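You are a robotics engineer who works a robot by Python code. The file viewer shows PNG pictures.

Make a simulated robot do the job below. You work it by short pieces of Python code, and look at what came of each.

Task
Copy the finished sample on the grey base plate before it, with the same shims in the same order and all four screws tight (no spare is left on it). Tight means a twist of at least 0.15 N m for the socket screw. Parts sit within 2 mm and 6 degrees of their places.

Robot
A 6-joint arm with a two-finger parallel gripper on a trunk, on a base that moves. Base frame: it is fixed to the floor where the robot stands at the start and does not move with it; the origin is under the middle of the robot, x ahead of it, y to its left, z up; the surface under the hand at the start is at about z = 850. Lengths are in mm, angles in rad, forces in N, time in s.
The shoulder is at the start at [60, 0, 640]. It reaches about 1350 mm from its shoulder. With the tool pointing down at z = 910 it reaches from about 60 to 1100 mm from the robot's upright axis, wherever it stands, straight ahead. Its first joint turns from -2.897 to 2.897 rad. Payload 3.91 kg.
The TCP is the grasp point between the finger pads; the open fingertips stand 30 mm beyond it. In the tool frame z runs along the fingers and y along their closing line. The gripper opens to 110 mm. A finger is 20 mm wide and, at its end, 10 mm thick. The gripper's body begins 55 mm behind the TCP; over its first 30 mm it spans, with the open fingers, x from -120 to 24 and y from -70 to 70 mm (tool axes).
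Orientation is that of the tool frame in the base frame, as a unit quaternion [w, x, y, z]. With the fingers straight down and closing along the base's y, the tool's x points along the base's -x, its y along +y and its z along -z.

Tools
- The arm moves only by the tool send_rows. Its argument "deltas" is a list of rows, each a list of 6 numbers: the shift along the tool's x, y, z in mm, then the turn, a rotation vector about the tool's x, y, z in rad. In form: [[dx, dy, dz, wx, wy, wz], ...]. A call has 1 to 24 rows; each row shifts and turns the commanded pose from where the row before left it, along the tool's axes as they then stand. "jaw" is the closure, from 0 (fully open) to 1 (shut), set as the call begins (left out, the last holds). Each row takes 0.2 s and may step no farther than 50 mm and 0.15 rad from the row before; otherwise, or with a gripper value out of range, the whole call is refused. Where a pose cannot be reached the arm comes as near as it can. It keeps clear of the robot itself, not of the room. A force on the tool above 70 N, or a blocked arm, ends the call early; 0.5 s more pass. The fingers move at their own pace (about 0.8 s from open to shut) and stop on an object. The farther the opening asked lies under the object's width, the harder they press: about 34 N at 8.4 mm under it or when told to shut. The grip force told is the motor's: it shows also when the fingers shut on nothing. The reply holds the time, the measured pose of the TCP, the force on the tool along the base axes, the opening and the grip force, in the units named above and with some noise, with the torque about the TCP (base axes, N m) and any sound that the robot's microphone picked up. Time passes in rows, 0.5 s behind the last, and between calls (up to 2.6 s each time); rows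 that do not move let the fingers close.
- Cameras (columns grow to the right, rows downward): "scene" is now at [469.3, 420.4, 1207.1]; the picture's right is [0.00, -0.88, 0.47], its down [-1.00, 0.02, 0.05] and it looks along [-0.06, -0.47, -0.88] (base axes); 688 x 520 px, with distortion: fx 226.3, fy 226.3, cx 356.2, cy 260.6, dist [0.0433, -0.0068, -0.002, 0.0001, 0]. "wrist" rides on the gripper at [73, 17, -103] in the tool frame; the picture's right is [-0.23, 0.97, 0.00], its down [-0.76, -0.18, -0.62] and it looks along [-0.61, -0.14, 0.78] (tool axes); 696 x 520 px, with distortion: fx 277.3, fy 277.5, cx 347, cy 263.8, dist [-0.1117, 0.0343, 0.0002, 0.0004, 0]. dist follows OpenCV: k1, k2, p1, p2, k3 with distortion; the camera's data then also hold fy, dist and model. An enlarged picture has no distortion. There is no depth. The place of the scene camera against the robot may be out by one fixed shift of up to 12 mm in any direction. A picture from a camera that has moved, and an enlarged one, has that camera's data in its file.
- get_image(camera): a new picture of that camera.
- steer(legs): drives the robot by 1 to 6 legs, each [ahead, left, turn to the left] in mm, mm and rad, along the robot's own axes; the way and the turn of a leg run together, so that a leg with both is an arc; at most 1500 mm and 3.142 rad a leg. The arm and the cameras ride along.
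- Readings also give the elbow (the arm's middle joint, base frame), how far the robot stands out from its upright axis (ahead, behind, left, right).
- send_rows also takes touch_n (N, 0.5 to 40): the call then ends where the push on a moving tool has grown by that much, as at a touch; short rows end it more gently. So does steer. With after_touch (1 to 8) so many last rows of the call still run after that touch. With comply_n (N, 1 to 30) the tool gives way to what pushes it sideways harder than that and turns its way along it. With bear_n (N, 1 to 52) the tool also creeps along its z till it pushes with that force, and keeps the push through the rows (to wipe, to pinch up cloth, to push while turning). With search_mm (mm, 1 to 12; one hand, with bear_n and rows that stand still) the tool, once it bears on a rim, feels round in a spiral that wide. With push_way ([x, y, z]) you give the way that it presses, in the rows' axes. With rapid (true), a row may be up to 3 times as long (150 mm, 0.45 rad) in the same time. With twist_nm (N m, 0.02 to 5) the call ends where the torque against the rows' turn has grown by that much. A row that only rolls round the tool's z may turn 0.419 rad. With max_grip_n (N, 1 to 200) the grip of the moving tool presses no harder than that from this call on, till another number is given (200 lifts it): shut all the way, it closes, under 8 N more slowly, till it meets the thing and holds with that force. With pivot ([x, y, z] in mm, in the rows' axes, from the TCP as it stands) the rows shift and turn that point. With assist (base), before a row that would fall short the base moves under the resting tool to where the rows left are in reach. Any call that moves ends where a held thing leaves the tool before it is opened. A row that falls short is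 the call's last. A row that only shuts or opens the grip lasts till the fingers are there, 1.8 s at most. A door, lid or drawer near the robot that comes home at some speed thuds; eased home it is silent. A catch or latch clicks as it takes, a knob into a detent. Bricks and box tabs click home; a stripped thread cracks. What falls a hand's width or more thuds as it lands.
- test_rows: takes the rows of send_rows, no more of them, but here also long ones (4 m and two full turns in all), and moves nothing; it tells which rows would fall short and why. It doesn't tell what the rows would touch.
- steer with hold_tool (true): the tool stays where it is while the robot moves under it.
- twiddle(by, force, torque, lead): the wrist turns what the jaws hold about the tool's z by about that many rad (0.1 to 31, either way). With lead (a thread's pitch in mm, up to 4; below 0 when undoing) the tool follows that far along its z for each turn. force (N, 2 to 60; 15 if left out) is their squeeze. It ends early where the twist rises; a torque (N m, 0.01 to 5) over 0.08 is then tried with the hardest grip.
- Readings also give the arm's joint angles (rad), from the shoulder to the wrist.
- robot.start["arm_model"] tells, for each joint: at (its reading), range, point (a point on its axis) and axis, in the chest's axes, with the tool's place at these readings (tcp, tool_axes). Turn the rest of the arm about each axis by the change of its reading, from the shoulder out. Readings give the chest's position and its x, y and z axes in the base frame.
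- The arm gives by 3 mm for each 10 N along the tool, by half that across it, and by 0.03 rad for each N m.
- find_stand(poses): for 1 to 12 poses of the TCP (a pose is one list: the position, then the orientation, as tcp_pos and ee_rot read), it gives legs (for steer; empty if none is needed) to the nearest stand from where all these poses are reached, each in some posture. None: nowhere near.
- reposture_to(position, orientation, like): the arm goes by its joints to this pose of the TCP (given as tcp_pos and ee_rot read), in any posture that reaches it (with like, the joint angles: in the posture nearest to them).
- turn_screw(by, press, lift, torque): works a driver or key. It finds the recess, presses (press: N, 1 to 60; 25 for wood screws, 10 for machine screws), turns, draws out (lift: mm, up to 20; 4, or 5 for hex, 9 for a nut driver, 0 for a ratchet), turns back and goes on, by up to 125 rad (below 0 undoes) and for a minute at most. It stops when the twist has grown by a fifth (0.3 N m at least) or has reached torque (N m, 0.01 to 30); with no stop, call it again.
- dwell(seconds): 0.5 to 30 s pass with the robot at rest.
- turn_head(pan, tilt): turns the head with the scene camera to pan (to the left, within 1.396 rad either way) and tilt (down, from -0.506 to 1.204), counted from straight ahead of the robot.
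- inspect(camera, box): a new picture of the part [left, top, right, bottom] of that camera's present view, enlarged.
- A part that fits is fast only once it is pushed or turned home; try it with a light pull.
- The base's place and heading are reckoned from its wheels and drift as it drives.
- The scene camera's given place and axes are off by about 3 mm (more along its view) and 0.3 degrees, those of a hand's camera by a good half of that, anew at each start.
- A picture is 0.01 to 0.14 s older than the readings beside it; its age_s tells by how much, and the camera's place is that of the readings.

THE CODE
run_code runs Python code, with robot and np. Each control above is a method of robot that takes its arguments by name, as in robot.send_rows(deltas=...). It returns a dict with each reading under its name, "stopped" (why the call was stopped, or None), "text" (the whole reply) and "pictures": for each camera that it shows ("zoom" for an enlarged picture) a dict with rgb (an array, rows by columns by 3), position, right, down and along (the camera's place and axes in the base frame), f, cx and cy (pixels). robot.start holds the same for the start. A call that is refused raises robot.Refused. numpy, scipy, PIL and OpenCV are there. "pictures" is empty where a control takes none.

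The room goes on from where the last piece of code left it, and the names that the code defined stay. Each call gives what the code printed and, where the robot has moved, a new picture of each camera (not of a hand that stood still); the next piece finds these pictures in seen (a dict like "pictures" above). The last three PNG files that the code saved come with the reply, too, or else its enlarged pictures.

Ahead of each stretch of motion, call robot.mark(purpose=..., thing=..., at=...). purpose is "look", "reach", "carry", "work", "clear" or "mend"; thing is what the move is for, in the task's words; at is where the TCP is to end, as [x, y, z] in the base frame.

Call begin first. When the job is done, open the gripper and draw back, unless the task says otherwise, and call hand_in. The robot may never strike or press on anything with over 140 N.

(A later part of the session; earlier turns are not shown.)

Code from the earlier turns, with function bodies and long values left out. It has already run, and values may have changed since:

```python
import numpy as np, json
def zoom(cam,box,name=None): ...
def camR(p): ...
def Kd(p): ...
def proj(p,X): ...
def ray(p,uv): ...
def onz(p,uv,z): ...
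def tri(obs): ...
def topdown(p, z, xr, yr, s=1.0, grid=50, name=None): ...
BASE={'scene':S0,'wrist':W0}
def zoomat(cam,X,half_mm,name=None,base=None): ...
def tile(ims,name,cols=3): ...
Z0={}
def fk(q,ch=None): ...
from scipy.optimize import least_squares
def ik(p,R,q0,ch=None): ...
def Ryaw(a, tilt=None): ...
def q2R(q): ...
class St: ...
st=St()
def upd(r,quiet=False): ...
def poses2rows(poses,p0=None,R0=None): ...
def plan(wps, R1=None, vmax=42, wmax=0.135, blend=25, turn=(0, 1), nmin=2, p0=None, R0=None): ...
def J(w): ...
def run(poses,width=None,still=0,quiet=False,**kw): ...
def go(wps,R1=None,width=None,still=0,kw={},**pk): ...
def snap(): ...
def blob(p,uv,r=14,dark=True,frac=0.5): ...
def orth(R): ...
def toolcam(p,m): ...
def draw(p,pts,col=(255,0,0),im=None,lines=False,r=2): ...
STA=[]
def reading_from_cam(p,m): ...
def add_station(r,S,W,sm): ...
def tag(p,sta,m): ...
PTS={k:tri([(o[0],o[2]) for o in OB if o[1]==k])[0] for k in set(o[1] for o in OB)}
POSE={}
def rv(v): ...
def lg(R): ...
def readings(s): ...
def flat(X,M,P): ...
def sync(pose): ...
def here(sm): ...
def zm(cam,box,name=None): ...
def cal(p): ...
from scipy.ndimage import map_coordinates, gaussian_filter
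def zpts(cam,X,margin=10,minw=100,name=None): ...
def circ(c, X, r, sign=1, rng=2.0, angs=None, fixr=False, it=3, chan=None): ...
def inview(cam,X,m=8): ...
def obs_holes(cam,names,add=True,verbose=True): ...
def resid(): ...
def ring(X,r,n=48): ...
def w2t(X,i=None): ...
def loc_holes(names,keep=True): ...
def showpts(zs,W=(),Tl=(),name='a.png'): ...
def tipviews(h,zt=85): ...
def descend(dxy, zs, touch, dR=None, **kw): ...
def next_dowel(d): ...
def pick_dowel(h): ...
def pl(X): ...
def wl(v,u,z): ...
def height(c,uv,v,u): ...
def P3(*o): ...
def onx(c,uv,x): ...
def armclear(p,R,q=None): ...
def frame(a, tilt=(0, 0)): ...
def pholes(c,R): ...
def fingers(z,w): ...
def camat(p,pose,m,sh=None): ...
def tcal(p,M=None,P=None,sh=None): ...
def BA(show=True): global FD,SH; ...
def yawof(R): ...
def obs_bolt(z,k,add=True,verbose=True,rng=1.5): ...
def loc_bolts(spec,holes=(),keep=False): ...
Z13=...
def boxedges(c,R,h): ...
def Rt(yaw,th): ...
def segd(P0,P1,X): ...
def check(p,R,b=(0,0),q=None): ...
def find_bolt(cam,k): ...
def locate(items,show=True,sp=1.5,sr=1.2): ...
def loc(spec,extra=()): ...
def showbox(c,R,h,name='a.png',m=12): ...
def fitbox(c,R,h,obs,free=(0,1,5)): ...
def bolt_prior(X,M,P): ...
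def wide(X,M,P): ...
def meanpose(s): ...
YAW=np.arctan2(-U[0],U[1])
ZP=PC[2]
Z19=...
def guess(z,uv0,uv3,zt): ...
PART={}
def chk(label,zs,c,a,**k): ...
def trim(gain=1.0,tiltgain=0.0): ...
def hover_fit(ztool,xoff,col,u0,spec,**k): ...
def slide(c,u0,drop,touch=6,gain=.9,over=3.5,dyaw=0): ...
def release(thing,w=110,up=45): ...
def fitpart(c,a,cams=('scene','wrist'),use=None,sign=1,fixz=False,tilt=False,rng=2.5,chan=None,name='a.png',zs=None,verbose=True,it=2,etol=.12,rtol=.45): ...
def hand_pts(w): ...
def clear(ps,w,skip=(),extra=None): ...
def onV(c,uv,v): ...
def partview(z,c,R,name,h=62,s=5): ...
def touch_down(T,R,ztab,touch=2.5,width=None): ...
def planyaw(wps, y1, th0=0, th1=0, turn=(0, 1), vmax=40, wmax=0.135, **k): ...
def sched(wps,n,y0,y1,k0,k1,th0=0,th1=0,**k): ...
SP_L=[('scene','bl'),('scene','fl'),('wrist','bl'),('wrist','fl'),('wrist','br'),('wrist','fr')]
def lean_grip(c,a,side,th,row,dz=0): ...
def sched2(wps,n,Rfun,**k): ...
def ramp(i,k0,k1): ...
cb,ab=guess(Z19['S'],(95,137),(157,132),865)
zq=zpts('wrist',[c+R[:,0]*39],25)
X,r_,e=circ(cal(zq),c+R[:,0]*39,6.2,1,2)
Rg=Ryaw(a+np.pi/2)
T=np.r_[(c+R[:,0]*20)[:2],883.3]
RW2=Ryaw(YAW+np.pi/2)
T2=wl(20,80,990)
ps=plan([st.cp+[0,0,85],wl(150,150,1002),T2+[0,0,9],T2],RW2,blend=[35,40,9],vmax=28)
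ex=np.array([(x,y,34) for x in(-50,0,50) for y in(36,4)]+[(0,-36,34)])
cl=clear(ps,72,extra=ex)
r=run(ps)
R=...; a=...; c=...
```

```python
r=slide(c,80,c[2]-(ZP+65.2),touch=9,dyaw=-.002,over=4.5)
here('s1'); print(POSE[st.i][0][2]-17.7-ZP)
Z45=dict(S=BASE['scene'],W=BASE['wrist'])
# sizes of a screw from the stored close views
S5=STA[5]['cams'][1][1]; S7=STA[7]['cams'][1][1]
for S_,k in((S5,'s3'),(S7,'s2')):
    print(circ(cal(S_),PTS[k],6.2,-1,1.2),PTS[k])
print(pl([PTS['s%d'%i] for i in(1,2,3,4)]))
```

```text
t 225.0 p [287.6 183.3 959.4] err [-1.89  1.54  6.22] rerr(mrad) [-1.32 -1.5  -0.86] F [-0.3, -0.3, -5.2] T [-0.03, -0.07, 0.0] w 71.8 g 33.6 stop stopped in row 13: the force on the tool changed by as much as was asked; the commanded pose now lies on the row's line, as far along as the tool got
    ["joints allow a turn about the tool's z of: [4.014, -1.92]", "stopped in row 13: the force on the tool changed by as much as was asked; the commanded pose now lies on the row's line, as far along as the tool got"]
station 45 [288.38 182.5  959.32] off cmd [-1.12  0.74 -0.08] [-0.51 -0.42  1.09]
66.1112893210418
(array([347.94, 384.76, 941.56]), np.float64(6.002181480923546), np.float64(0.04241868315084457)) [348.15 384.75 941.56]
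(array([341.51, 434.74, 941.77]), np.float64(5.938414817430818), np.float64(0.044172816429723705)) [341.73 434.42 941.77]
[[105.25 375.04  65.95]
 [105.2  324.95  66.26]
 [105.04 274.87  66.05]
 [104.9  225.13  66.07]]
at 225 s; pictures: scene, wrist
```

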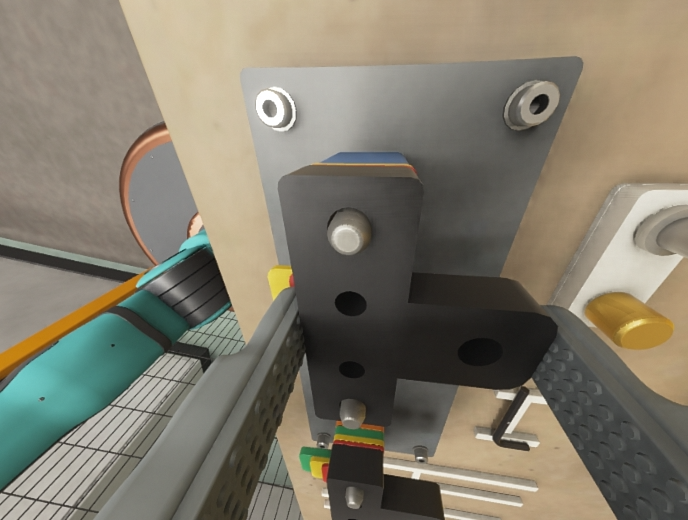

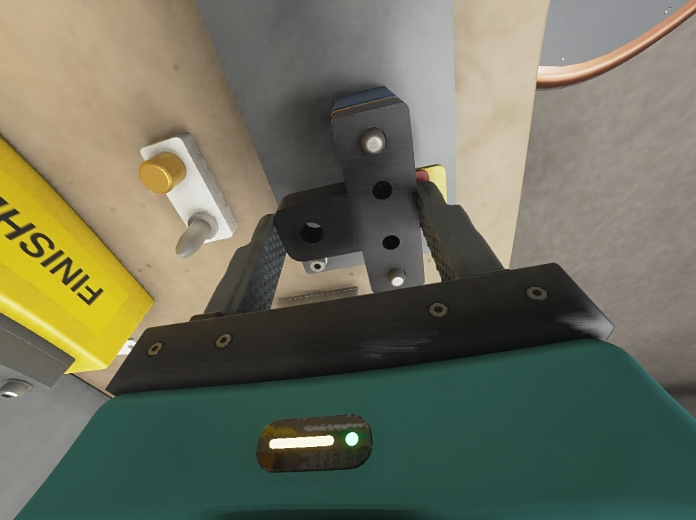

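```python
st.cp=st.cp+[-.7,0,0]
release('bracket',w=88)
YS=YAW+np.pi/2+0.72; RSc=Ryaw(YS)
def to_screw(k,up=32):
    T=np.r_[PTS[k][:2],PTS[k][2]+23]
    robot.mark(purpose='reach',thing='socket screw',at=T.tolist())
    ps=plan([st.cp+[0,0,up],T+[0,0,32],T],RSc,blend=[12,14],vmax=36,turn=(.15,.8))
    r=run(ps[:2],quiet=True) if st.last['width']>60 else None
    r=run(ps[2:] if r else ps,width=30); here('s1'); return screw_top(k)
def screw_top(k,X0=None,name='a.png',rt=6.0):
    X0=PTS[k] if X0 is None else X0; X=np.array(X0,float)
    zs=[zpts(cam,[X+[9,9,0],X-[9,9,0],X+[9,-9,-8],X+[-9,9,-8]],14) for cam in('scene','wrist')]
    best=None; A=np.linspace(0,2*np.pi,36,endpoint=False); Uu=np.stack([np.cos(A),np.sin(A),0*A],1)
    gs=[gaussian_filter(z['rgb'].astype(float).mean(2),1.2) for z in zs]
    def score(D):
        s=0
        for z,g in zip(zs,gs):
            c=cal(z); v=[]
            for r_ in(rt-.35,rt+.35):
                uv=proj(c,(D[:,None,:]+Uu[None]*r_).reshape(-1,3)); v.append(map_coordinates(g,[uv[:,1],uv[:,0]],order=1,mode='nearest').reshape(len(D),-1))
            s=s+np.minimum(abs(v[0]-v[1]),25).mean(1)
        return s
    for st_,n in((.4,9),(.1,4)):
        g=np.arange(-n,n+1)*st_; D=X+np.array(np.meshgrid(g,g,g)).reshape(3,-1).T; X=D[score(D).argmax()]
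    tile([draw(tcal(z),[[0,0,w2t(X)[2]]],im=draw(cal(z),ring(X,rt),lines=True),col=(0,0,255)) for z in zs],name,2)
    print('head top',X,'tool',w2t(X)); return X
Xs=to_screw('s4')
```

```text
t 228.5 p [354.1 338.2 962.8] err [-0.44  2.77 -1.78] rerr(mrad) [-1.41 -3.75 -4.74] F [0.7, 0.4, 0.7] T [0.01, -0.02, -0.02] w 29.6 g 0.0 stop None
    ["joints allow a turn about the tool's z of: [4.538, -1.396]"]
station 46 [354.94 338.02 962.71] off cmd [ 0.4   2.59 -1.87] [-1.8  -3.44 -4.56]
head top [353.64 337.23 941.18] tool [-0.53  1.47 21.53]
at 229 s; pictures: scene, wrist, a.png
```

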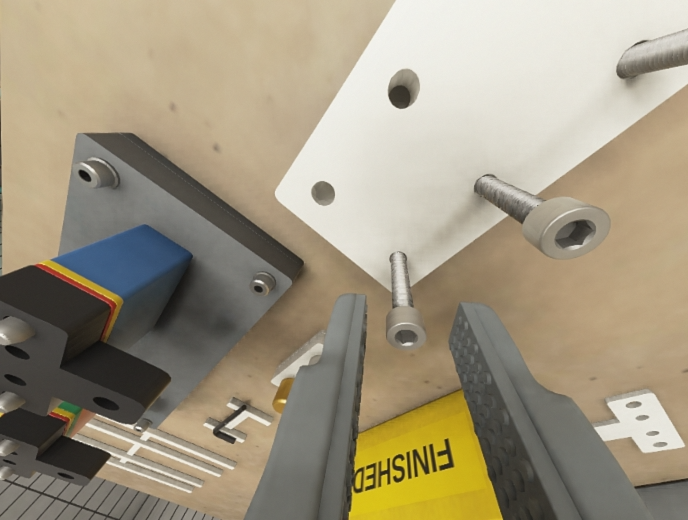

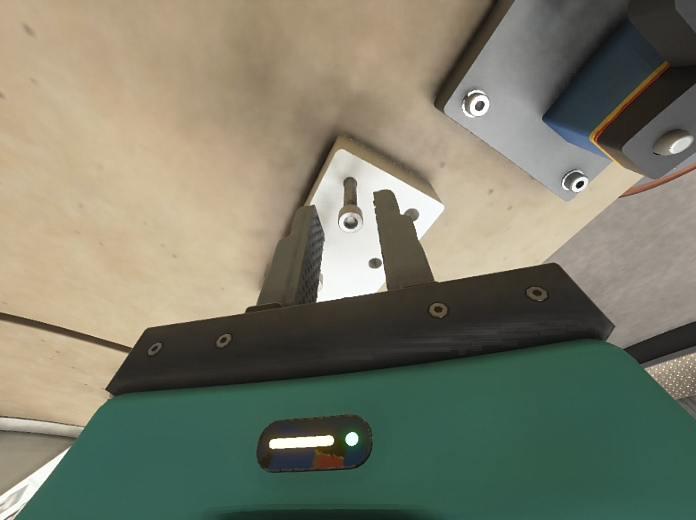

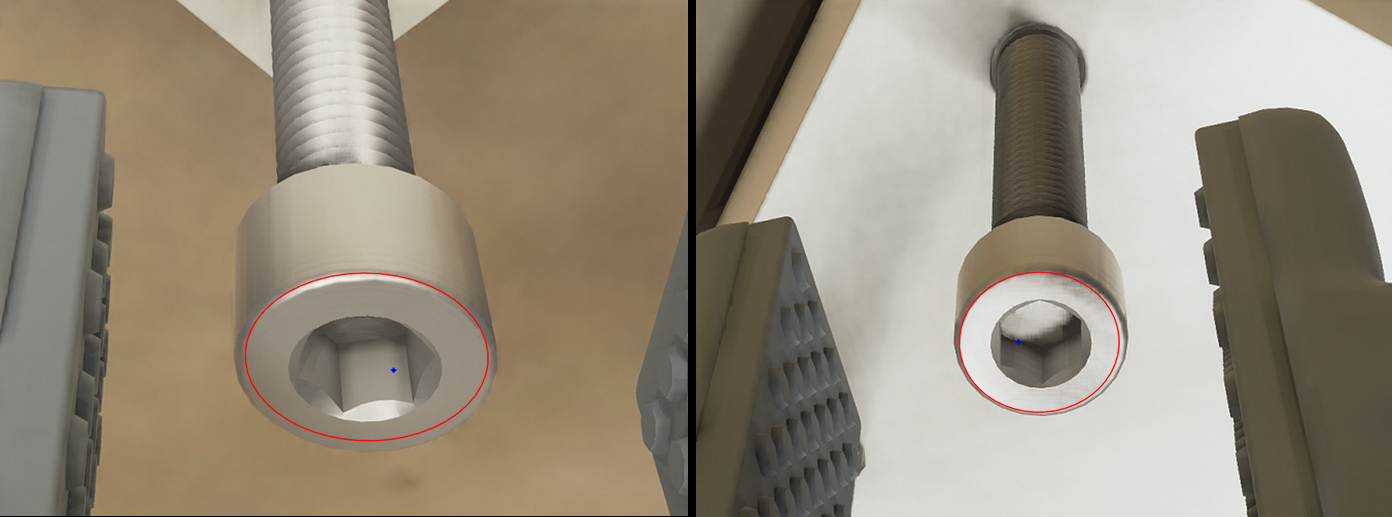

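```python
def pick_screw(Xs,u,R=None):
    R=RSc if R is None else R
    trim(.85,.4); T=np.r_[Xs[:2],Xs[2]+23.2]
    r=run([(T,R)],width=0,still=2); assert 9<r['width']<14
    T2=wl(0,u,1062)
    robot.mark(purpose='carry',thing='socket screw',at=wl(0,u,986).tolist())
    r=go([st.cp+[0,0,112],T2+[0,0,14],T2],R,blend=[45,14],vmax=30); here('s1'); return r
r=pick_screw(Xs,95)
c,a,R=fitpart(wl(0,80,ZP+65.5),YAW,sign=1,use=[(1,2),(1,2)],it=3,name=None); print(pl(c))
def screwviews(hole,zt=111.0,name='a.png'):
    P=POSE[st.i]; X=P[0]+P[1]@np.array([0,0,zt]); zs=[zpts(c,[hole,X],25) for c in('scene','wrist')]; ims=[]
    for z in zs:
        im=draw(cal(z),ring(hole,4.65),lines=True); im=draw(cal(z),ring(X,4),im=im,lines=True,col=(0,255,0)); ims.append(im)
    tile(ims,name,2); print('nominal tip - hole',X-hole); return zs
zs=screwviews(pholes(c,R)[1])
```

```text
t 229.2 p [354.1 337.1 965.8] err [ 0.46 -0.13  1.42] rerr(mrad) [-1.41 -3.74  4.16] F [0.9, 0.8, -1.2] T [0.05, -0.07, 0.01] w 11.6 g 34.2 stop None
    ['mean force: [0.56, 0.01, -0.12]', "joints allow a turn about the tool's z of: [4.538, -1.396]"]
t 232.1 p [ 265.9  190.2 1063.8] err [-1.74 -2.45  1.8 ] rerr(mrad) [-3.28 -3.04  4.16] F [-0.5, 0.1, -0.9] T [0.04, 0.0, 0.0] w 11.6 g 34.0 stop None
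    ["joints allow a turn about the tool's z of: [4.712, -1.222]"]
station 47 [ 266.67  191.16 1063.93] off cmd [-0.97 -1.49  1.93] [-2.8  -2.32  3.59]
   s1 1 [0.02 0.01] r 4.66 e 0.02 
   s1 2 [0.01 0.02] r 4.64 e 0.02 
   w 1 [-0.03 -0.03] r 4.66 e 0.02 
   w 2 [-0.02 -0.02] r 4.65 e 0.02 
part [268.81 179.85 941.47] yaw 0.1348 tilt [0. 0.] n 4 rms 0.22
[-0.52 82.15 65.96]
nominal tip - hole [ 0.13 -3.86 11.46]
at 232 s; pictures: scene, wrist, a.png
```

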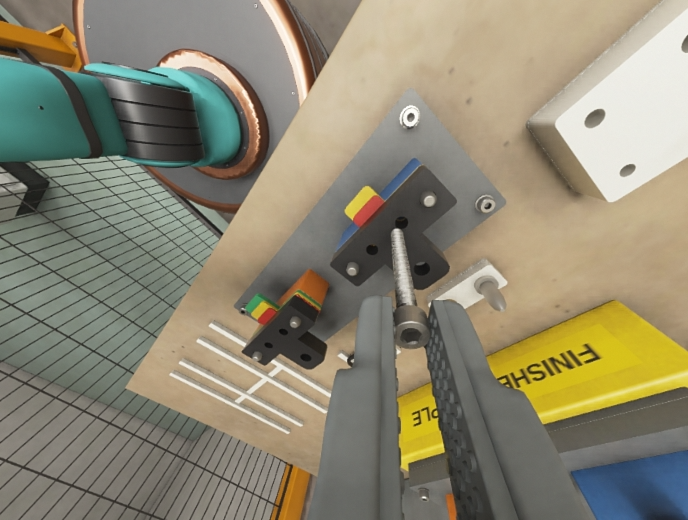

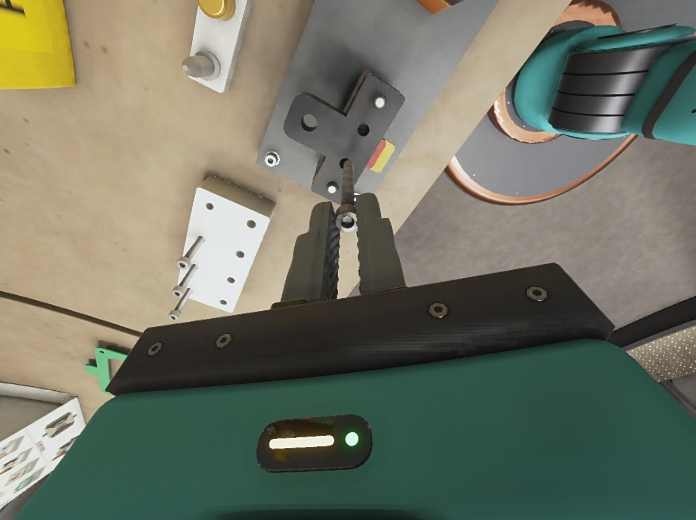

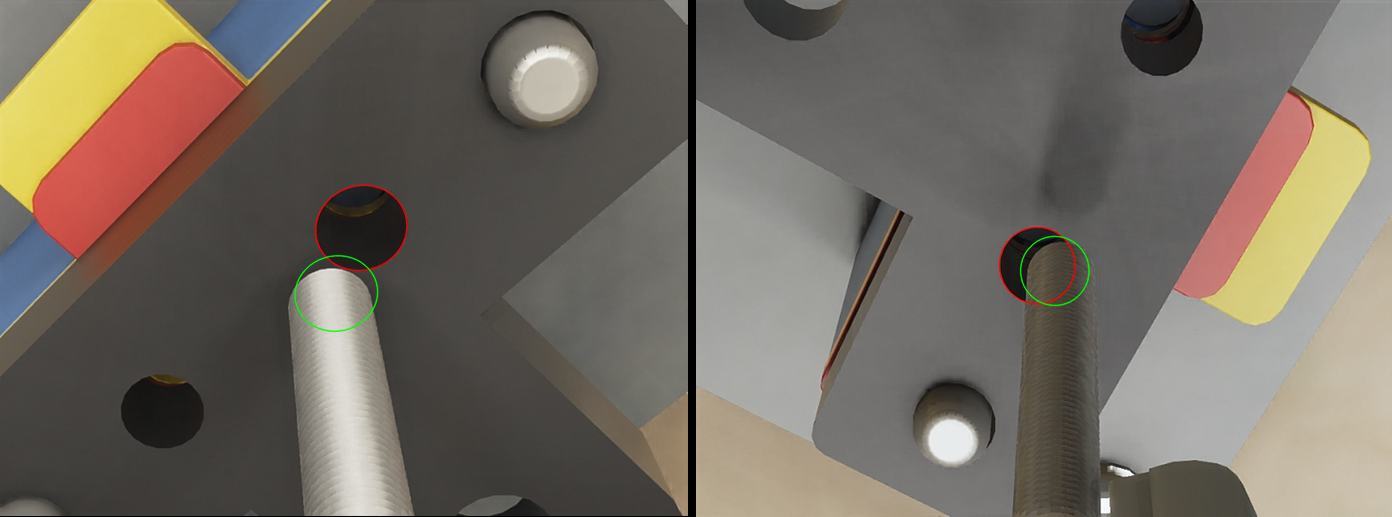

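```python
def tipfit(zs,apex,rad,X0):
    # apex: for each view, (centre column of the shank near its end, row of the end's outline)
    def f(X):
        o=[]
        for z,(u,v) in zip(zs,apex):
            q=proj(cal(z),ring(X,rad,90)); o+=[(q[:,0].max()+q[:,0].min())/2-u,q[:,1].min()-v]
        return o
    s=least_squares(f,X0); print('tip',s.x,'tool',w2t(s.x),'res',s.fun); return s.x
hole=pholes(c,R)[1]; P=POSE[st.i]
tip=tipfit(zs,[(330,268),(365,242)],4.0,P[0]+P[1]@[0,0,111]); top=screw_top(None,P[0]+P[1]@[0,0,22],'b.png')
ax=(top-tip)/np.linalg.norm(top-tip); print('length',np.linalg.norm(top-tip),'lean mrad',ax[:2]*1000,'offset',tip-hole)
```

```text
tip [266.52 190.22 956.02] tool [  0.12   0.74 107.91] res [-0.56 -0.05 -0.66  0.15]
head top [ 266.72  191.5  1041.93] tool [-0.26 -0.3  22.  ]
length 85.91775517517868 lean mrad [ 2.27 14.92] offset [-0.27 -4.49 14.55]
at 232 s; pictures: b.png
```

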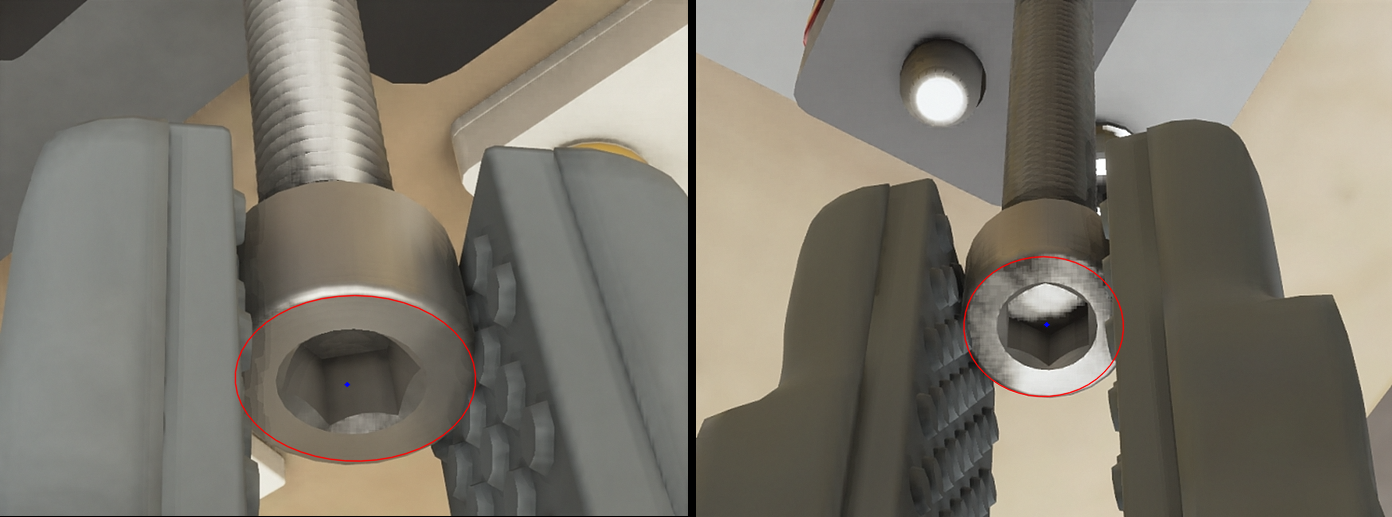

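```python
def insert_screw(tip,top,hole,touch=5,gain=.92):
    gap=tip[2]-1.5-hole[2]; tot=tip[2]-1.5-ZP; p0=st.cp.copy(); d0=(hole-tip)[:2]*gain; d1=d0+(tip-top)[:2]
    zs=[2,gap*.45,gap*.75]+list(np.arange(gap,tot-4,5))+[tot-3,tot-1,tot+1,tot+3,tot+5]
    ps=[(p0+np.r_[d0+(d1-d0)*np.clip((d-gap-6)/45,0,1),-d],st.cR) for d in zs]; assert len(ps)<=24
    r=run(ps,touch_n=touch)
    if r['stopped']: st.cp=np.r_[ps[-1][0][:2],st.p[2]]
    print('went down',POSE[st.i][0][2]-st.p[2],'of',tot); return r
r=insert_screw(tip,top,hole); here('s1'); P=POSE[st.i]
top=screw_top(None,P[0]+P[1]@[0,0,22],'b.png'); print('head top over plate',top[2]-ZP)
```

```text
t 236.8 p [267.1 194.2 977.4] err [-0.59 -1.3  -0.59] rerr(mrad) [-3.28 -3.04  4.16] F [-0.6, 0.2, -0.4] T [0.0, 0.0, 0.0] w 11.6 g 34.4 stop None
    ["joints allow a turn about the tool's z of: [4.712, -1.222]"]
went down 86.52799236892326 of 79.0099641012165
station 48 [267.56 194.49 978.06] off cmd [-0.13 -1.02  0.07] [-2.99 -2.21  3.25]
head top [267.41 194.72 956.06] tool [-0.35 -0.1  22.  ]
head top over plate 80.54890493331538
at 237 s; pictures: scene, wrist, b.png
```

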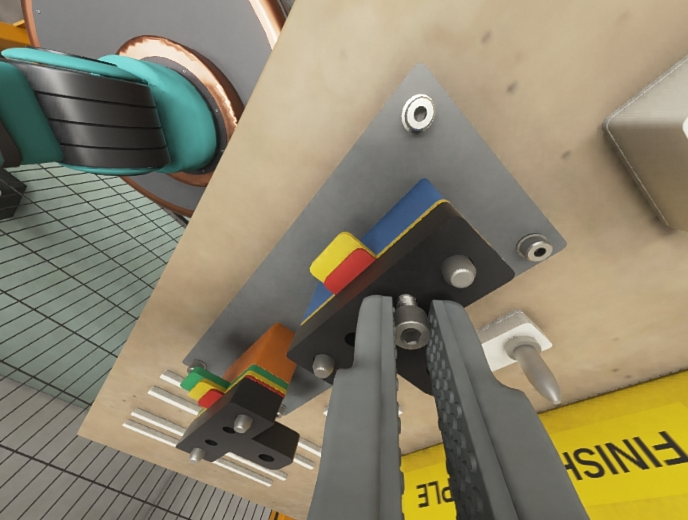

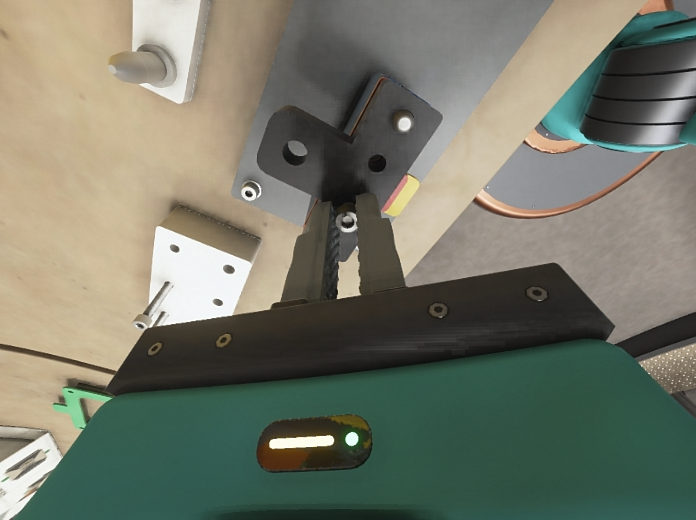

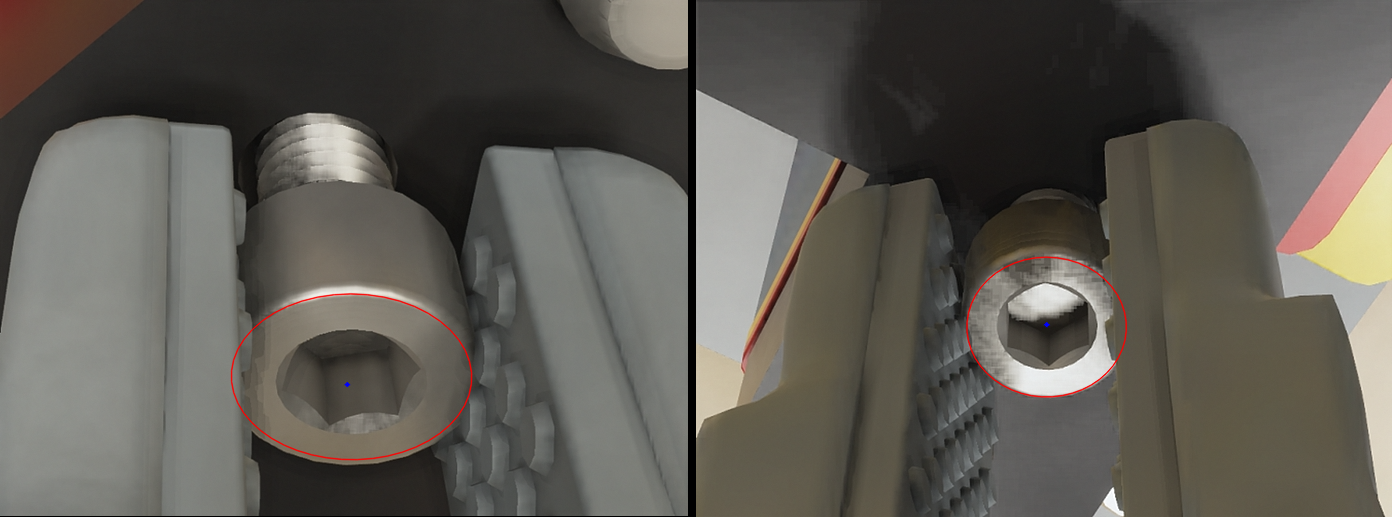

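```python
r=descend([0,0],[1,2,3,4,5,6,7,8],4); here('s1'); P=POSE[st.i]
top=screw_top(None,P[0]+P[1]@[0,0,22],'b.png'); print('head top over plate',top[2]-ZP)
c,a,R=fitpart(wl(0,80,ZP+65.5),YAW,cams=('wrist',),sign=1,use=[(2,)],it=2,name=None,fixz=True)
```

```text
t 238.1 p [266.7 193.7 977.5] err [-0.99 -1.8   7.51] rerr(mrad) [-0.7  -1.87  4.16] F [-2.5, -1.4, 1.9] T [0.01, 0.07, -0.03] w 11.6 g 34.1 stop stopped in row 4: the force on the tool changed by as much as was asked; the commanded pose now lies on the row's line, as far along as the tool got
    ["joints allow a turn about the tool's z of: [4.712, -1.222]", "stopped in row 4: the force on the tool changed by as much as was asked; the commanded pose now lies on the row's line, as far along as the tool got"]
station 49 [267.49 193.86 976.47] off cmd [-0.2  -1.64 -1.03] [-2.04 -0.56  3.25]
head top [267.6  193.92 954.17] tool [ 0.01 -0.14 22.3 ]
head top over plate 78.65558957366773
   w 2 [0. 0.] r 4.66 e 0.02 
part [268.73 180.14 941.01] yaw 0.1308 tilt [-0. -0.] n 1 rms 0.00
at 238 s; pictures: scene, wrist, b.png
```

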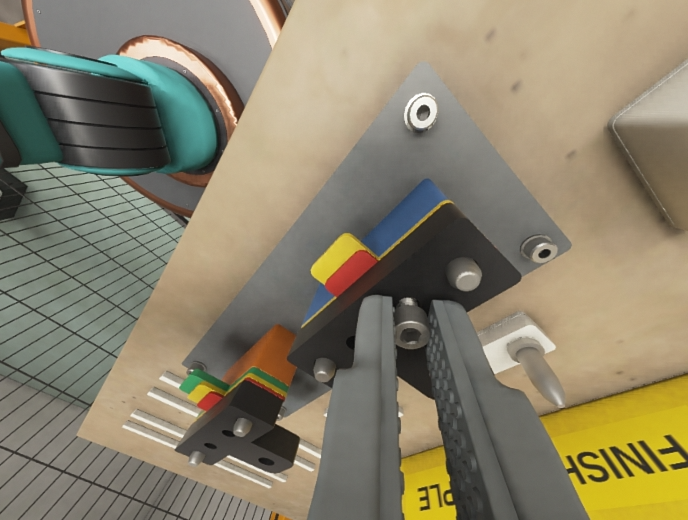

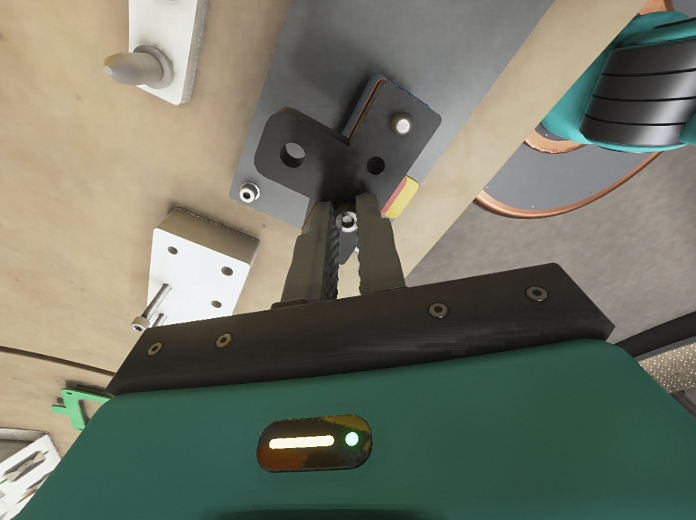

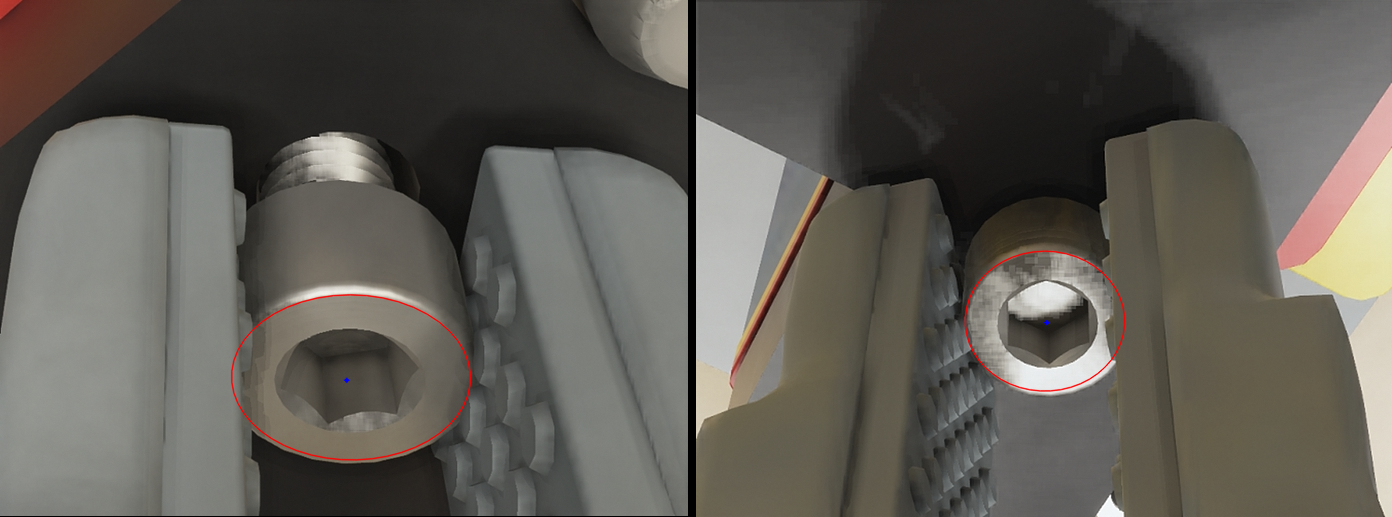

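```python
def rolls(d,angs,dz=None):
    R=st.cR.copy(); p=st.cp.copy(); ps=[]
    for k,a_ in enumerate(angs):
        R=R@rv([0,0,d*a_])
        if dz is not None and k==len(angs)-1: p=p+dz
        ps.append((p.copy(),R))
    return ps
robot.mark(purpose='work',thing='socket screw',at=wl(0,95,971.5).tolist())
r=run(rolls(1,[.28]*5),still=1,bear_n=4)
st.cp[2]=st.p[2]-1.0
here('s1'); P=POSE[st.i]; top=screw_top(None,P[0]+P[1]@[0,0,22],'b.png'); print('head top over plate',top[2]-ZP)
```

```text
t 239.7 p [266.8 193.6 977.2] err [-0.89 -1.9  -0.3 ] rerr(mrad) [-0.43  8.93  5.91] F [-6.5, -0.9, 3.0] T [-0.04, 0.05, 0.0] w 11.6 g 34.0 stop None
    ["joints allow a turn about the tool's z of: [3.316, -2.618]"]
station 50 [268.07 193.27 976.05] off cmd [ 0.37 -2.23 -0.15] [-0.93  9.43  5.53]
head top [268.06 192.95 953.85] tool [ 0.15 -0.33 22.2 ]
head top over plate 78.33706626364528
at 240 s; pictures: scene, wrist, b.png
```

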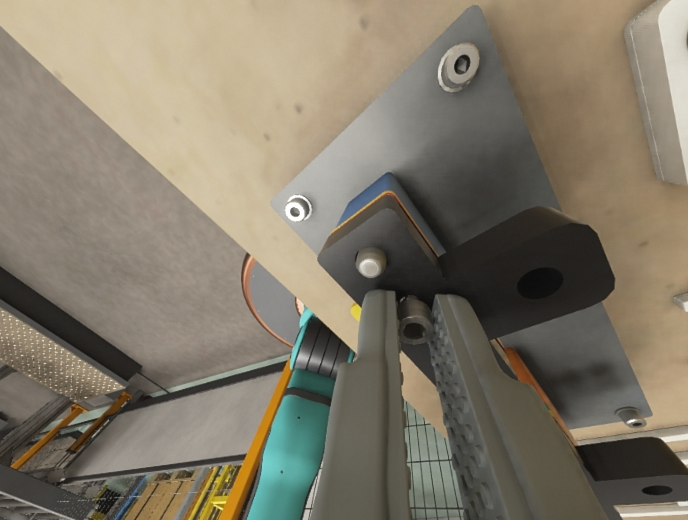

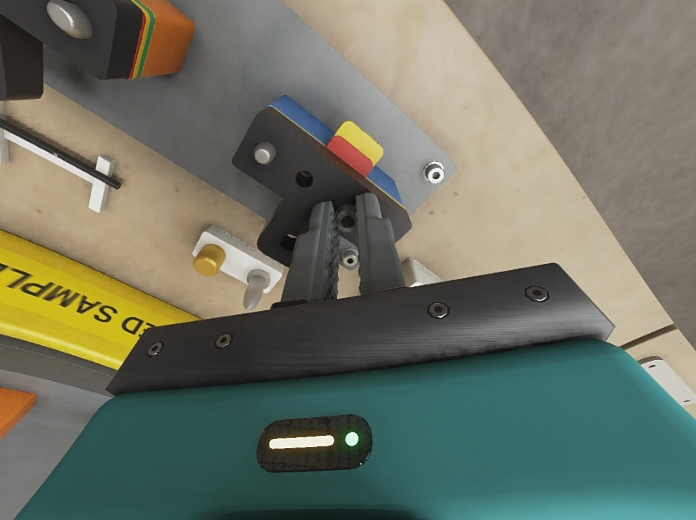

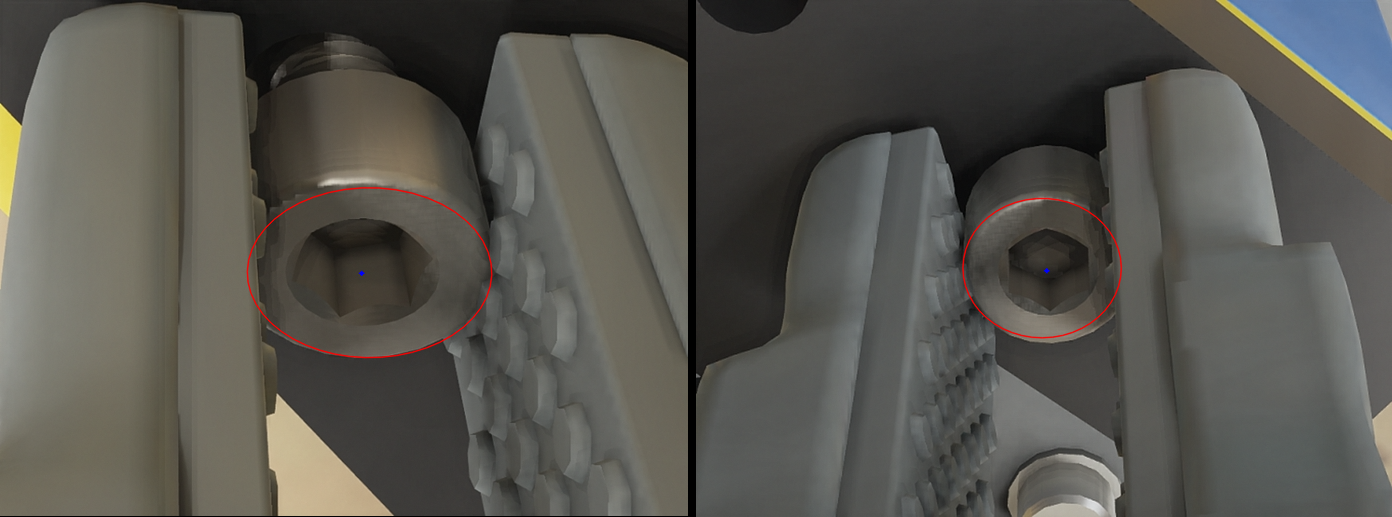

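```python
def stroke(ztarget=974.3,twist=.22,verbose=True,span=1.40):
    F=np.array(st.last['ft_force']); dxy=np.clip(F[:2]*.09,-.7,.7)*(abs(F[:2])>1.5)
    back=(yawof(RSc)-yawof(st.cR)+np.pi)%(2*np.pi)-np.pi; dz=np.clip(st.dz,-1.5,1.5)
    n=max(1,int(np.ceil((back-.14)/.418))); angs=[(back-.14)/n]*n+[.14] if back>.2 else [back]
    r=run([(st.cp.copy(),st.cR.copy())]+rolls(-1,angs,np.r_[dxy,dz]),width=19.5,quiet=True,touch_n=None) if False else run([(st.cp.copy(),st.cR.copy())]+rolls(-1,angs,np.r_[dxy,dz]),width=19.5,quiet=True)
    assert not r['stopped'],r['stopped']
    zfree=st.p[2]; Ff=r['ft_force']; st.dz=(ztarget-zfree)*.6 if abs(ztarget-zfree)>.7 else 0
    r=run([(st.cp.copy(),st.cR.copy())]+rolls(1,[span/4]*4),width=0,quiet=True,twist_nm=twist)
    if r['stopped']: st.cR=Ryaw(yawof(st.R)); st.cp=st.log[-1][1].copy()
    if verbose: print('t',r['time_s'],'free z %.1f'%zfree,'Ffree',Ff,'| p',st.p,'yaw %.2f'%yawof(st.R),'F',r['ft_force'],'T',r['wrist_torque'],'w',r['width'],r['stopped'] or '',[l for l in r['text'].split('\n') if 'heard' in l])
    return r
st.dz=-1.0
for k in range(5):
    r=stroke()
    if r['stopped']: break
here('s1'); P=POSE[st.i]; top=screw_top(None,np.r_[P[0][:2],top[2]-1.4],'b.png'); print('head top over plate',top[2]-ZP)
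```

```text
t 243.5 free z 973.0 Ffree [-0.4, 0.1, 0.3] | p [267.2 194.2 972.7] yaw 1.02 F [-4.8, -1.8, 0.4] T [-0.05, 0.03, 0.06] w 12.3  []
t 248.0 free z 974.1 Ffree [-0.1, 0.0, 0.2] | p [268.  193.1 973.8] yaw 1.02 F [3.7, 3.2, 0.4] T [0.06, -0.08, -0.01] w 11.4  []
t 252.5 free z 974.3 Ffree [-0.3, 0.3, 0.0] | p [267.9 193.1 973.9] yaw 1.02 F [1.2, 0.0, -0.1] T [0.06, 0.05, -0.02] w 11.8  []
t 255.9 free z 974.6 Ffree [-0.2, 0.8, -0.6] | p [267.4 192.5 974.9] yaw 1.02 F [-3.2, 0.6, 2.3] T [0.03, -0.02, 0.04] w 12.1  []
t 260.1 free z 973.9 Ffree [0.5, -0.3, 0.2] | p [267.2 193.4 974.8] yaw 1.02 F [-0.9, 1.4, 0.2] T [0.03, -0.03, 0.01] w 12.0  []
station 51 [267.95 193.16 974.38] off cmd [ 1.23 -2.47 -1.6 ] [2.96 5.94 1.02]
head top [267.75 192.56 952.75] tool [ 0.6  -0.28 21.64]
head top over plate 77.23706626364526
at 260 s; pictures: scene, wrist, b.png
```

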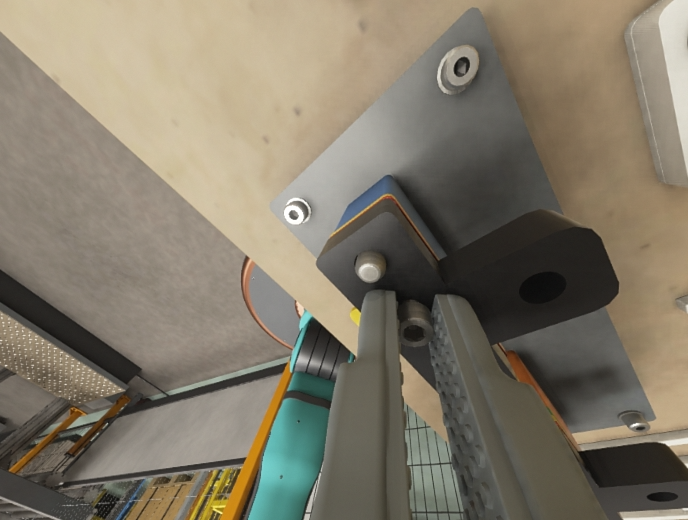

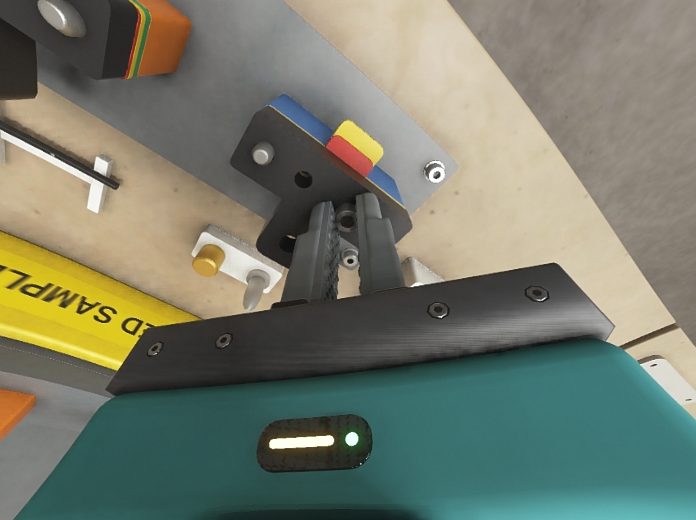

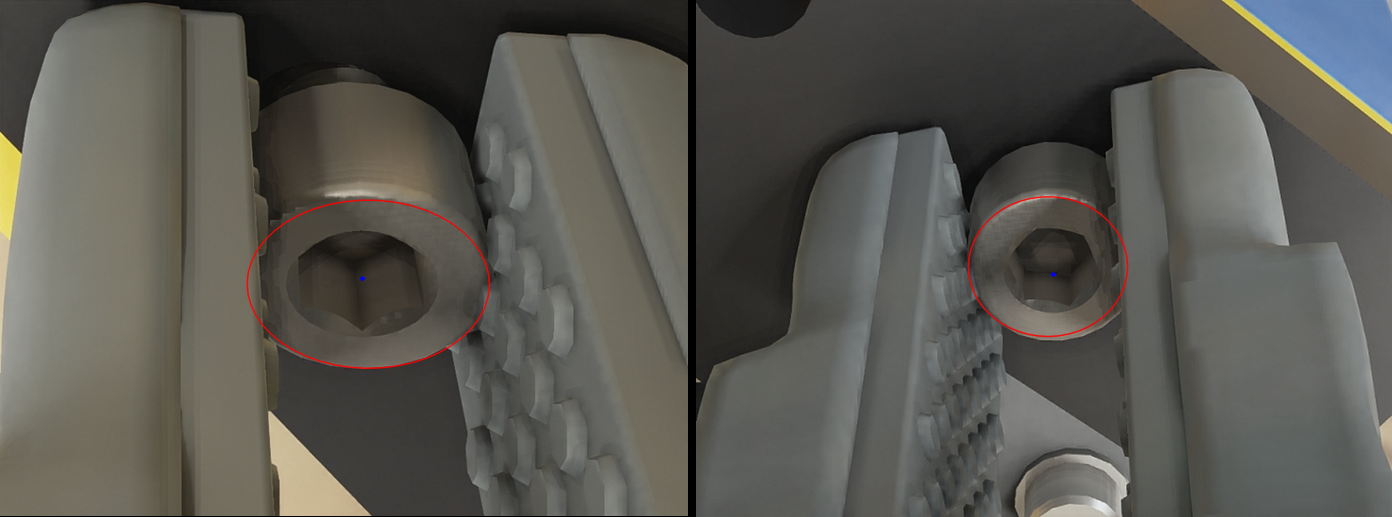

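```python
def stroke(ztarget=974.3,twist=.22,verbose=True,span=1.40):
    F=np.array(st.last['ft_force']); dxy=np.clip(F[:2]*.05,-.5,.5)*(abs(F[:2])>2.5)
    back=(yawof(RSc)-yawof(st.cR)+np.pi)%(2*np.pi)-np.pi; dz=np.clip(st.dz,-1.5,1.5)
    n=max(1,int(np.ceil((back-.145)/.4189))); angs=[(back-.145)/n]*n+[.145] if back>.2 else [back/2]*2
    r=run([(st.cp.copy(),st.cR.copy())]+rolls(-1,angs,np.r_[dxy,dz]),width=19.5,quiet=True)
    assert not r['stopped'],r['stopped']
    zfree=st.p[2]; Ff=r['ft_force']; st.dz=(ztarget-zfree)*.5 if abs(ztarget-zfree)>1.0 else 0
    p0=st.cp.copy()
    r=run([(st.cp.copy(),st.cR.copy())]+rolls(1,[span/4]*4),width=0,quiet=True,twist_nm=twist)
    if r['stopped']: st.cR=Ryaw(yawof(st.R)); st.cp=p0
    if verbose: print('t',r['time_s'],'free z %.1f'%zfree,'| p',st.p,'yaw %.2f'%yawof(st.R),'F',r['ft_force'],'Tz',r['wrist_torque'][2],'w',r['width'],r['stopped'] or '',[l for l in r['text'].split('\n') if 'heard' in l])
    return r
for k in range(16):
    r=stroke()
    if r['stopped'] or r['wrist_torque'][2]>.12: break
here('s1'); P=POSE[st.i]; top=screw_top(None,np.r_[P[0][:2],ZP+74],'b.png'); print('head top over plate',top[2]-ZP); print(r['text'])
```

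```text
t 264.2 free z 975.1 | p [267.1 193.4 974.6] yaw 1.03 F [1.7, 0.0, -0.3] Tz -0.03 w 11.7  []
t 268.2 free z 975.1 | p [267.3 195.6 974.4] yaw 1.02 F [2.5, 0.4, 0.0] Tz -0.02 w 12.0  []
t 271.5 free z 972.4 | p [266.  194.2 972.4] yaw 1.02 F [-1.3, -3.5, 1.0] Tz 0.02 w 11.6  []
t 275.1 free z 975.4 | p [266.5 192.1 975.1] yaw 1.03 F [-1.3, 1.2, 0.0] Tz -0.04 w 12.0  []
t 278.6 free z 975.7 | p [266.4 192.  975.4] yaw 1.03 F [1.4, 1.0, -0.2] Tz 0.03 w 12.3  []
t 281.8 free z 973.9 | p [266.2 194.2 973.8] yaw 1.02 F [3.8, 3.3, -0.7] Tz 0.01 w 11.8  []
t 285.9 free z 974.6 | p [266.3 193.1 974.5] yaw 1.02 F [0.9, -3.8, -0.2] Tz 0.05 w 12.1  []
t 289.4 free z 974.7 | p [266.7 194.5 974.8] yaw 1.03 F [3.0, 0.2, 2.6] Tz 0.02 w 12.1  []
t 293.3 free z 974.3 | p [266.2 194.5 974.1] yaw 1.02 F [-2.5, -1.9, 0.0] Tz 0.05 w 11.4  []
t 296.7 free z 972.8 | p [267.2 193.7 972.6] yaw 1.03 F [-1.8, 1.1, 0.0] Tz 0.0 w 11.5  []
t 300.4 free z 975.6 | p [267.5 194.  975.3] yaw 1.03 F [1.2, 1.1, -0.1] Tz 0.01 w 12.1  []
t 303.7 free z 973.4 | p [267.2 193.6 973.6] yaw 1.03 F [1.1, -1.2, 0.1] Tz 0.11 w 11.5  []
t 307.4 free z 973.9 | p [266.6 193.5 974.5] yaw 1.03 F [1.1, 0.3, 2.2] Tz 0.14 w 10.6  []
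station 52 [267.41 193.45 974.73] off cmd [ 0.35 -1.98 -1.05] [ 1.83  2.38 10.72]
head top [267.71 192.85 949.31] tool [ 0.37 -0.64 25.41]
head top over plate 73.80000000000007
time_s: 307.4
tcp_pos: [266.6, 193.5, 974.5]
ee_rot: [0.0, -0.494, 0.87, 0.001]
ft_force: [1.1, 0.3, 2.2]
wrist_torque: [-0.01, -0.01, 0.14]
width: 10.6
grasp_force: 33.7
joint angles: [-0.717, -0.248, 0.0, 1.986, 0.002, 1.403, -0.319]
elbow: [-148.6, -166.1, 1226.6]
joints allow a turn about the tool's z of: [3.316, -2.618]
robot x, y, heading: [-129.2, -101.9, -0.006]
stands out: [479.0, 305.0, 408.0, 305.0]
chest position: [-71.3, -99.3, 640.1]
chest axes: [[1.0, -0.0024, -0.0017], [0.0024, 1.0, -0.0005], [0.0017, 0.0005, 1.0]]
head pan, tilt: [0.117, 0.522]
at 307 s; pictures: scene, wrist, b.png
```

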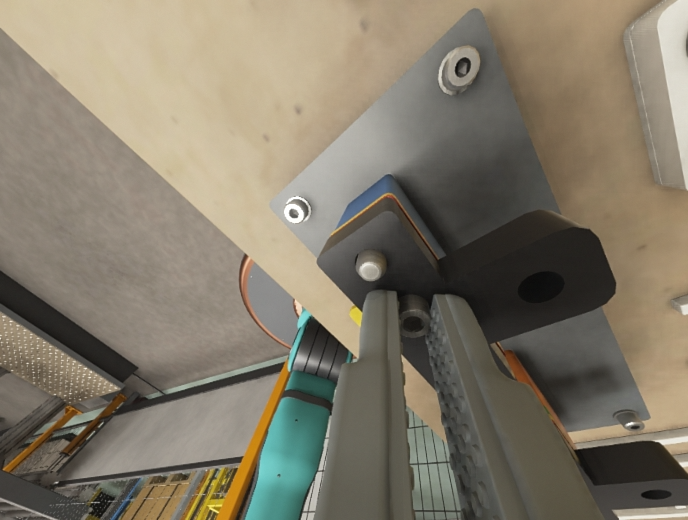

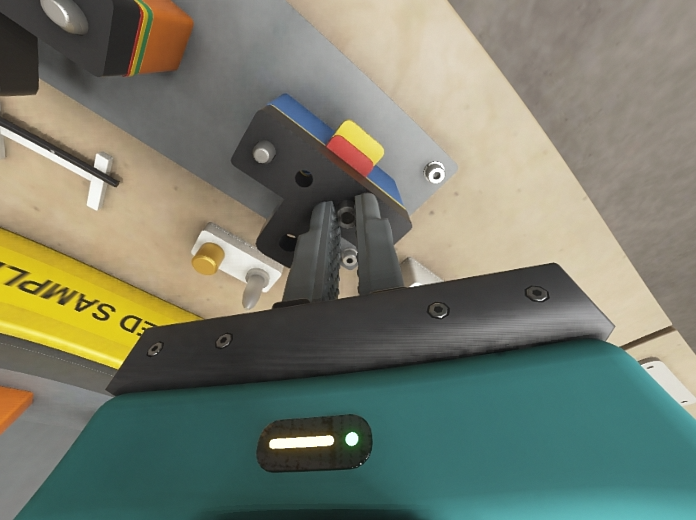

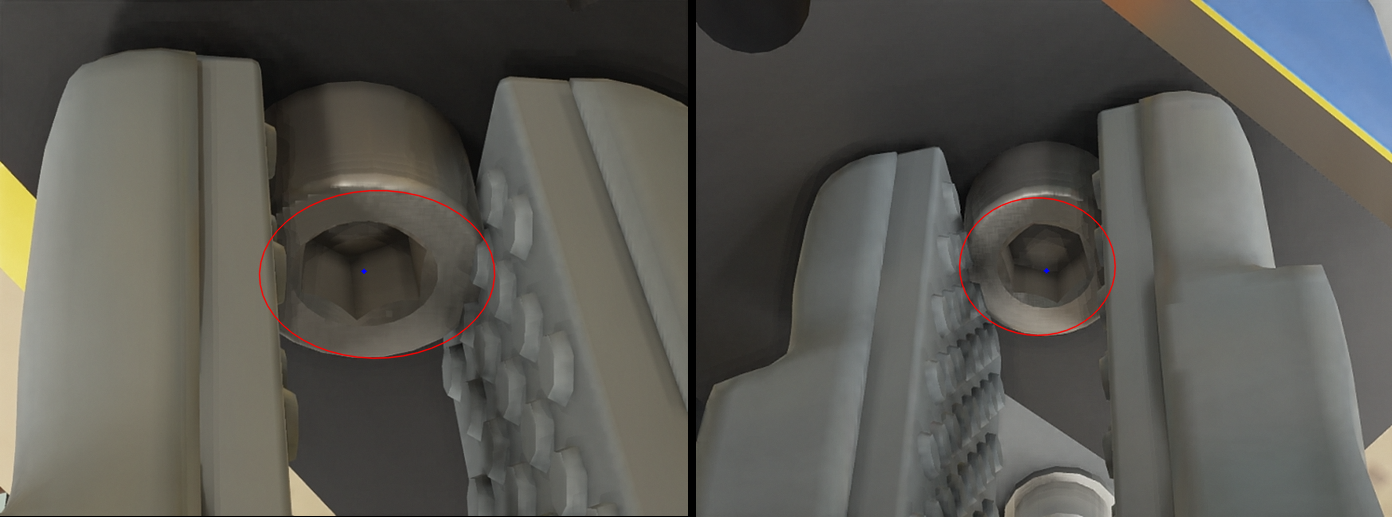

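```python
r=run([(st.cp.copy(),st.cR.copy())]+rolls(-1,[.35,.35,.12],np.array([0,0,-1.6])),width=19.5)
r=robot.twiddle(by=0.6,force=34,torque=0.25,lead=1.25); upd(r); print(r['text']); print({k:v for k,v in r.items() if k not in('text','pictures')})
print(yawof(st.R),yawof(st.cR))
```

```text
t 308.8 p [266.5 193.6 971.4] err [-0.56 -1.83 -2.78] rerr(mrad) [-4.4   0.83  9.32] F [-1.1, 0.5, 0.0] T [0.05, -0.04, -0.02] w 19.6 g 0.1 stop None
    ["joints allow a turn about the tool's z of: [4.014, -1.745]"]
t 313.8 p [266.6 193.1 970.9] err [-0.46 -2.33 -3.28] rerr(mrad) [   1.62   -1.23 -594.29] F [-0.5, 0.1, 0.5] T [0.0, 0.03, 0.0] w 19.7 g 0.1 stop None
    ['mean force: [0.34, -0.04, 0.03]', 'fingers rolled: 0.593', 'strokes: 1']
time_s: 313.8
tcp_pos: [266.6, 193.1, 970.9]
ee_rot: [0.001, -0.584, 0.811, 0.0]
ft_force: [-0.5, 0.1, 0.5]
mean force: [0.34, -0.04, 0.03]
wrist_torque: [0.0, 0.03, 0.0]
width: 19.7
grasp_force: 0.1
joint angles: [-0.717, -0.248, 0.0, 1.99, 0.0, 1.398, -0.532]
elbow: [-149.6, -164.0, 1225.8]
robot x, y, heading: [-129.2, -101.9, -0.006]
stands out: [461.0, 305.0, 410.0, 305.0]
chest position: [-71.4, -99.3, 640.1]
chest axes: [[1.0, -0.0023, -0.0016], [0.0023, 1.0, -0.0006], [0.0016, 0.0006, 1.0]]
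head pan, tilt: [0.117, 0.522]
fingers rolled: 0.593
strokes: 1
{'stopped': None, 'time_s': 313.8, 'tcp_pos': [266.6, 193.1, 970.9], 'ee_rot': [0.001, -0.584, 0.811, 0.0], 'ft_force': [-0.5, 0.1, 0.5], 'mean force': [0.34, -0.04, 0.03], 'wrist_torque': [0.0, 0.03, 0.0], 'width': 19.7, 'grasp_force': 0.1, 'joint angles': [-0.717, -0.248, 0.0, 1.99, 0.0, 1.398, -0.532], 'elbow': [-149.6, -164.0, 1225.8], 'robot x, y, heading': [-129.2, -101.9, -0.006], 'stands out': [461.0, 305.0, 410.0, 305.0], 'chest position': [-71.4, -99.3, 640.1], 'chest axes': [[1.0, -0.0023, -0.0016], [0.0023, 1.0, -0.0006], [0.0016, 0.0006, 1.0]], 'head pan, tilt': [0.117, 0.522], 'fingers rolled': 0.593, 'strokes': 1}
1.248175081352737 1.8424655880691043
at 314 s; pictures: scene, wrist
```

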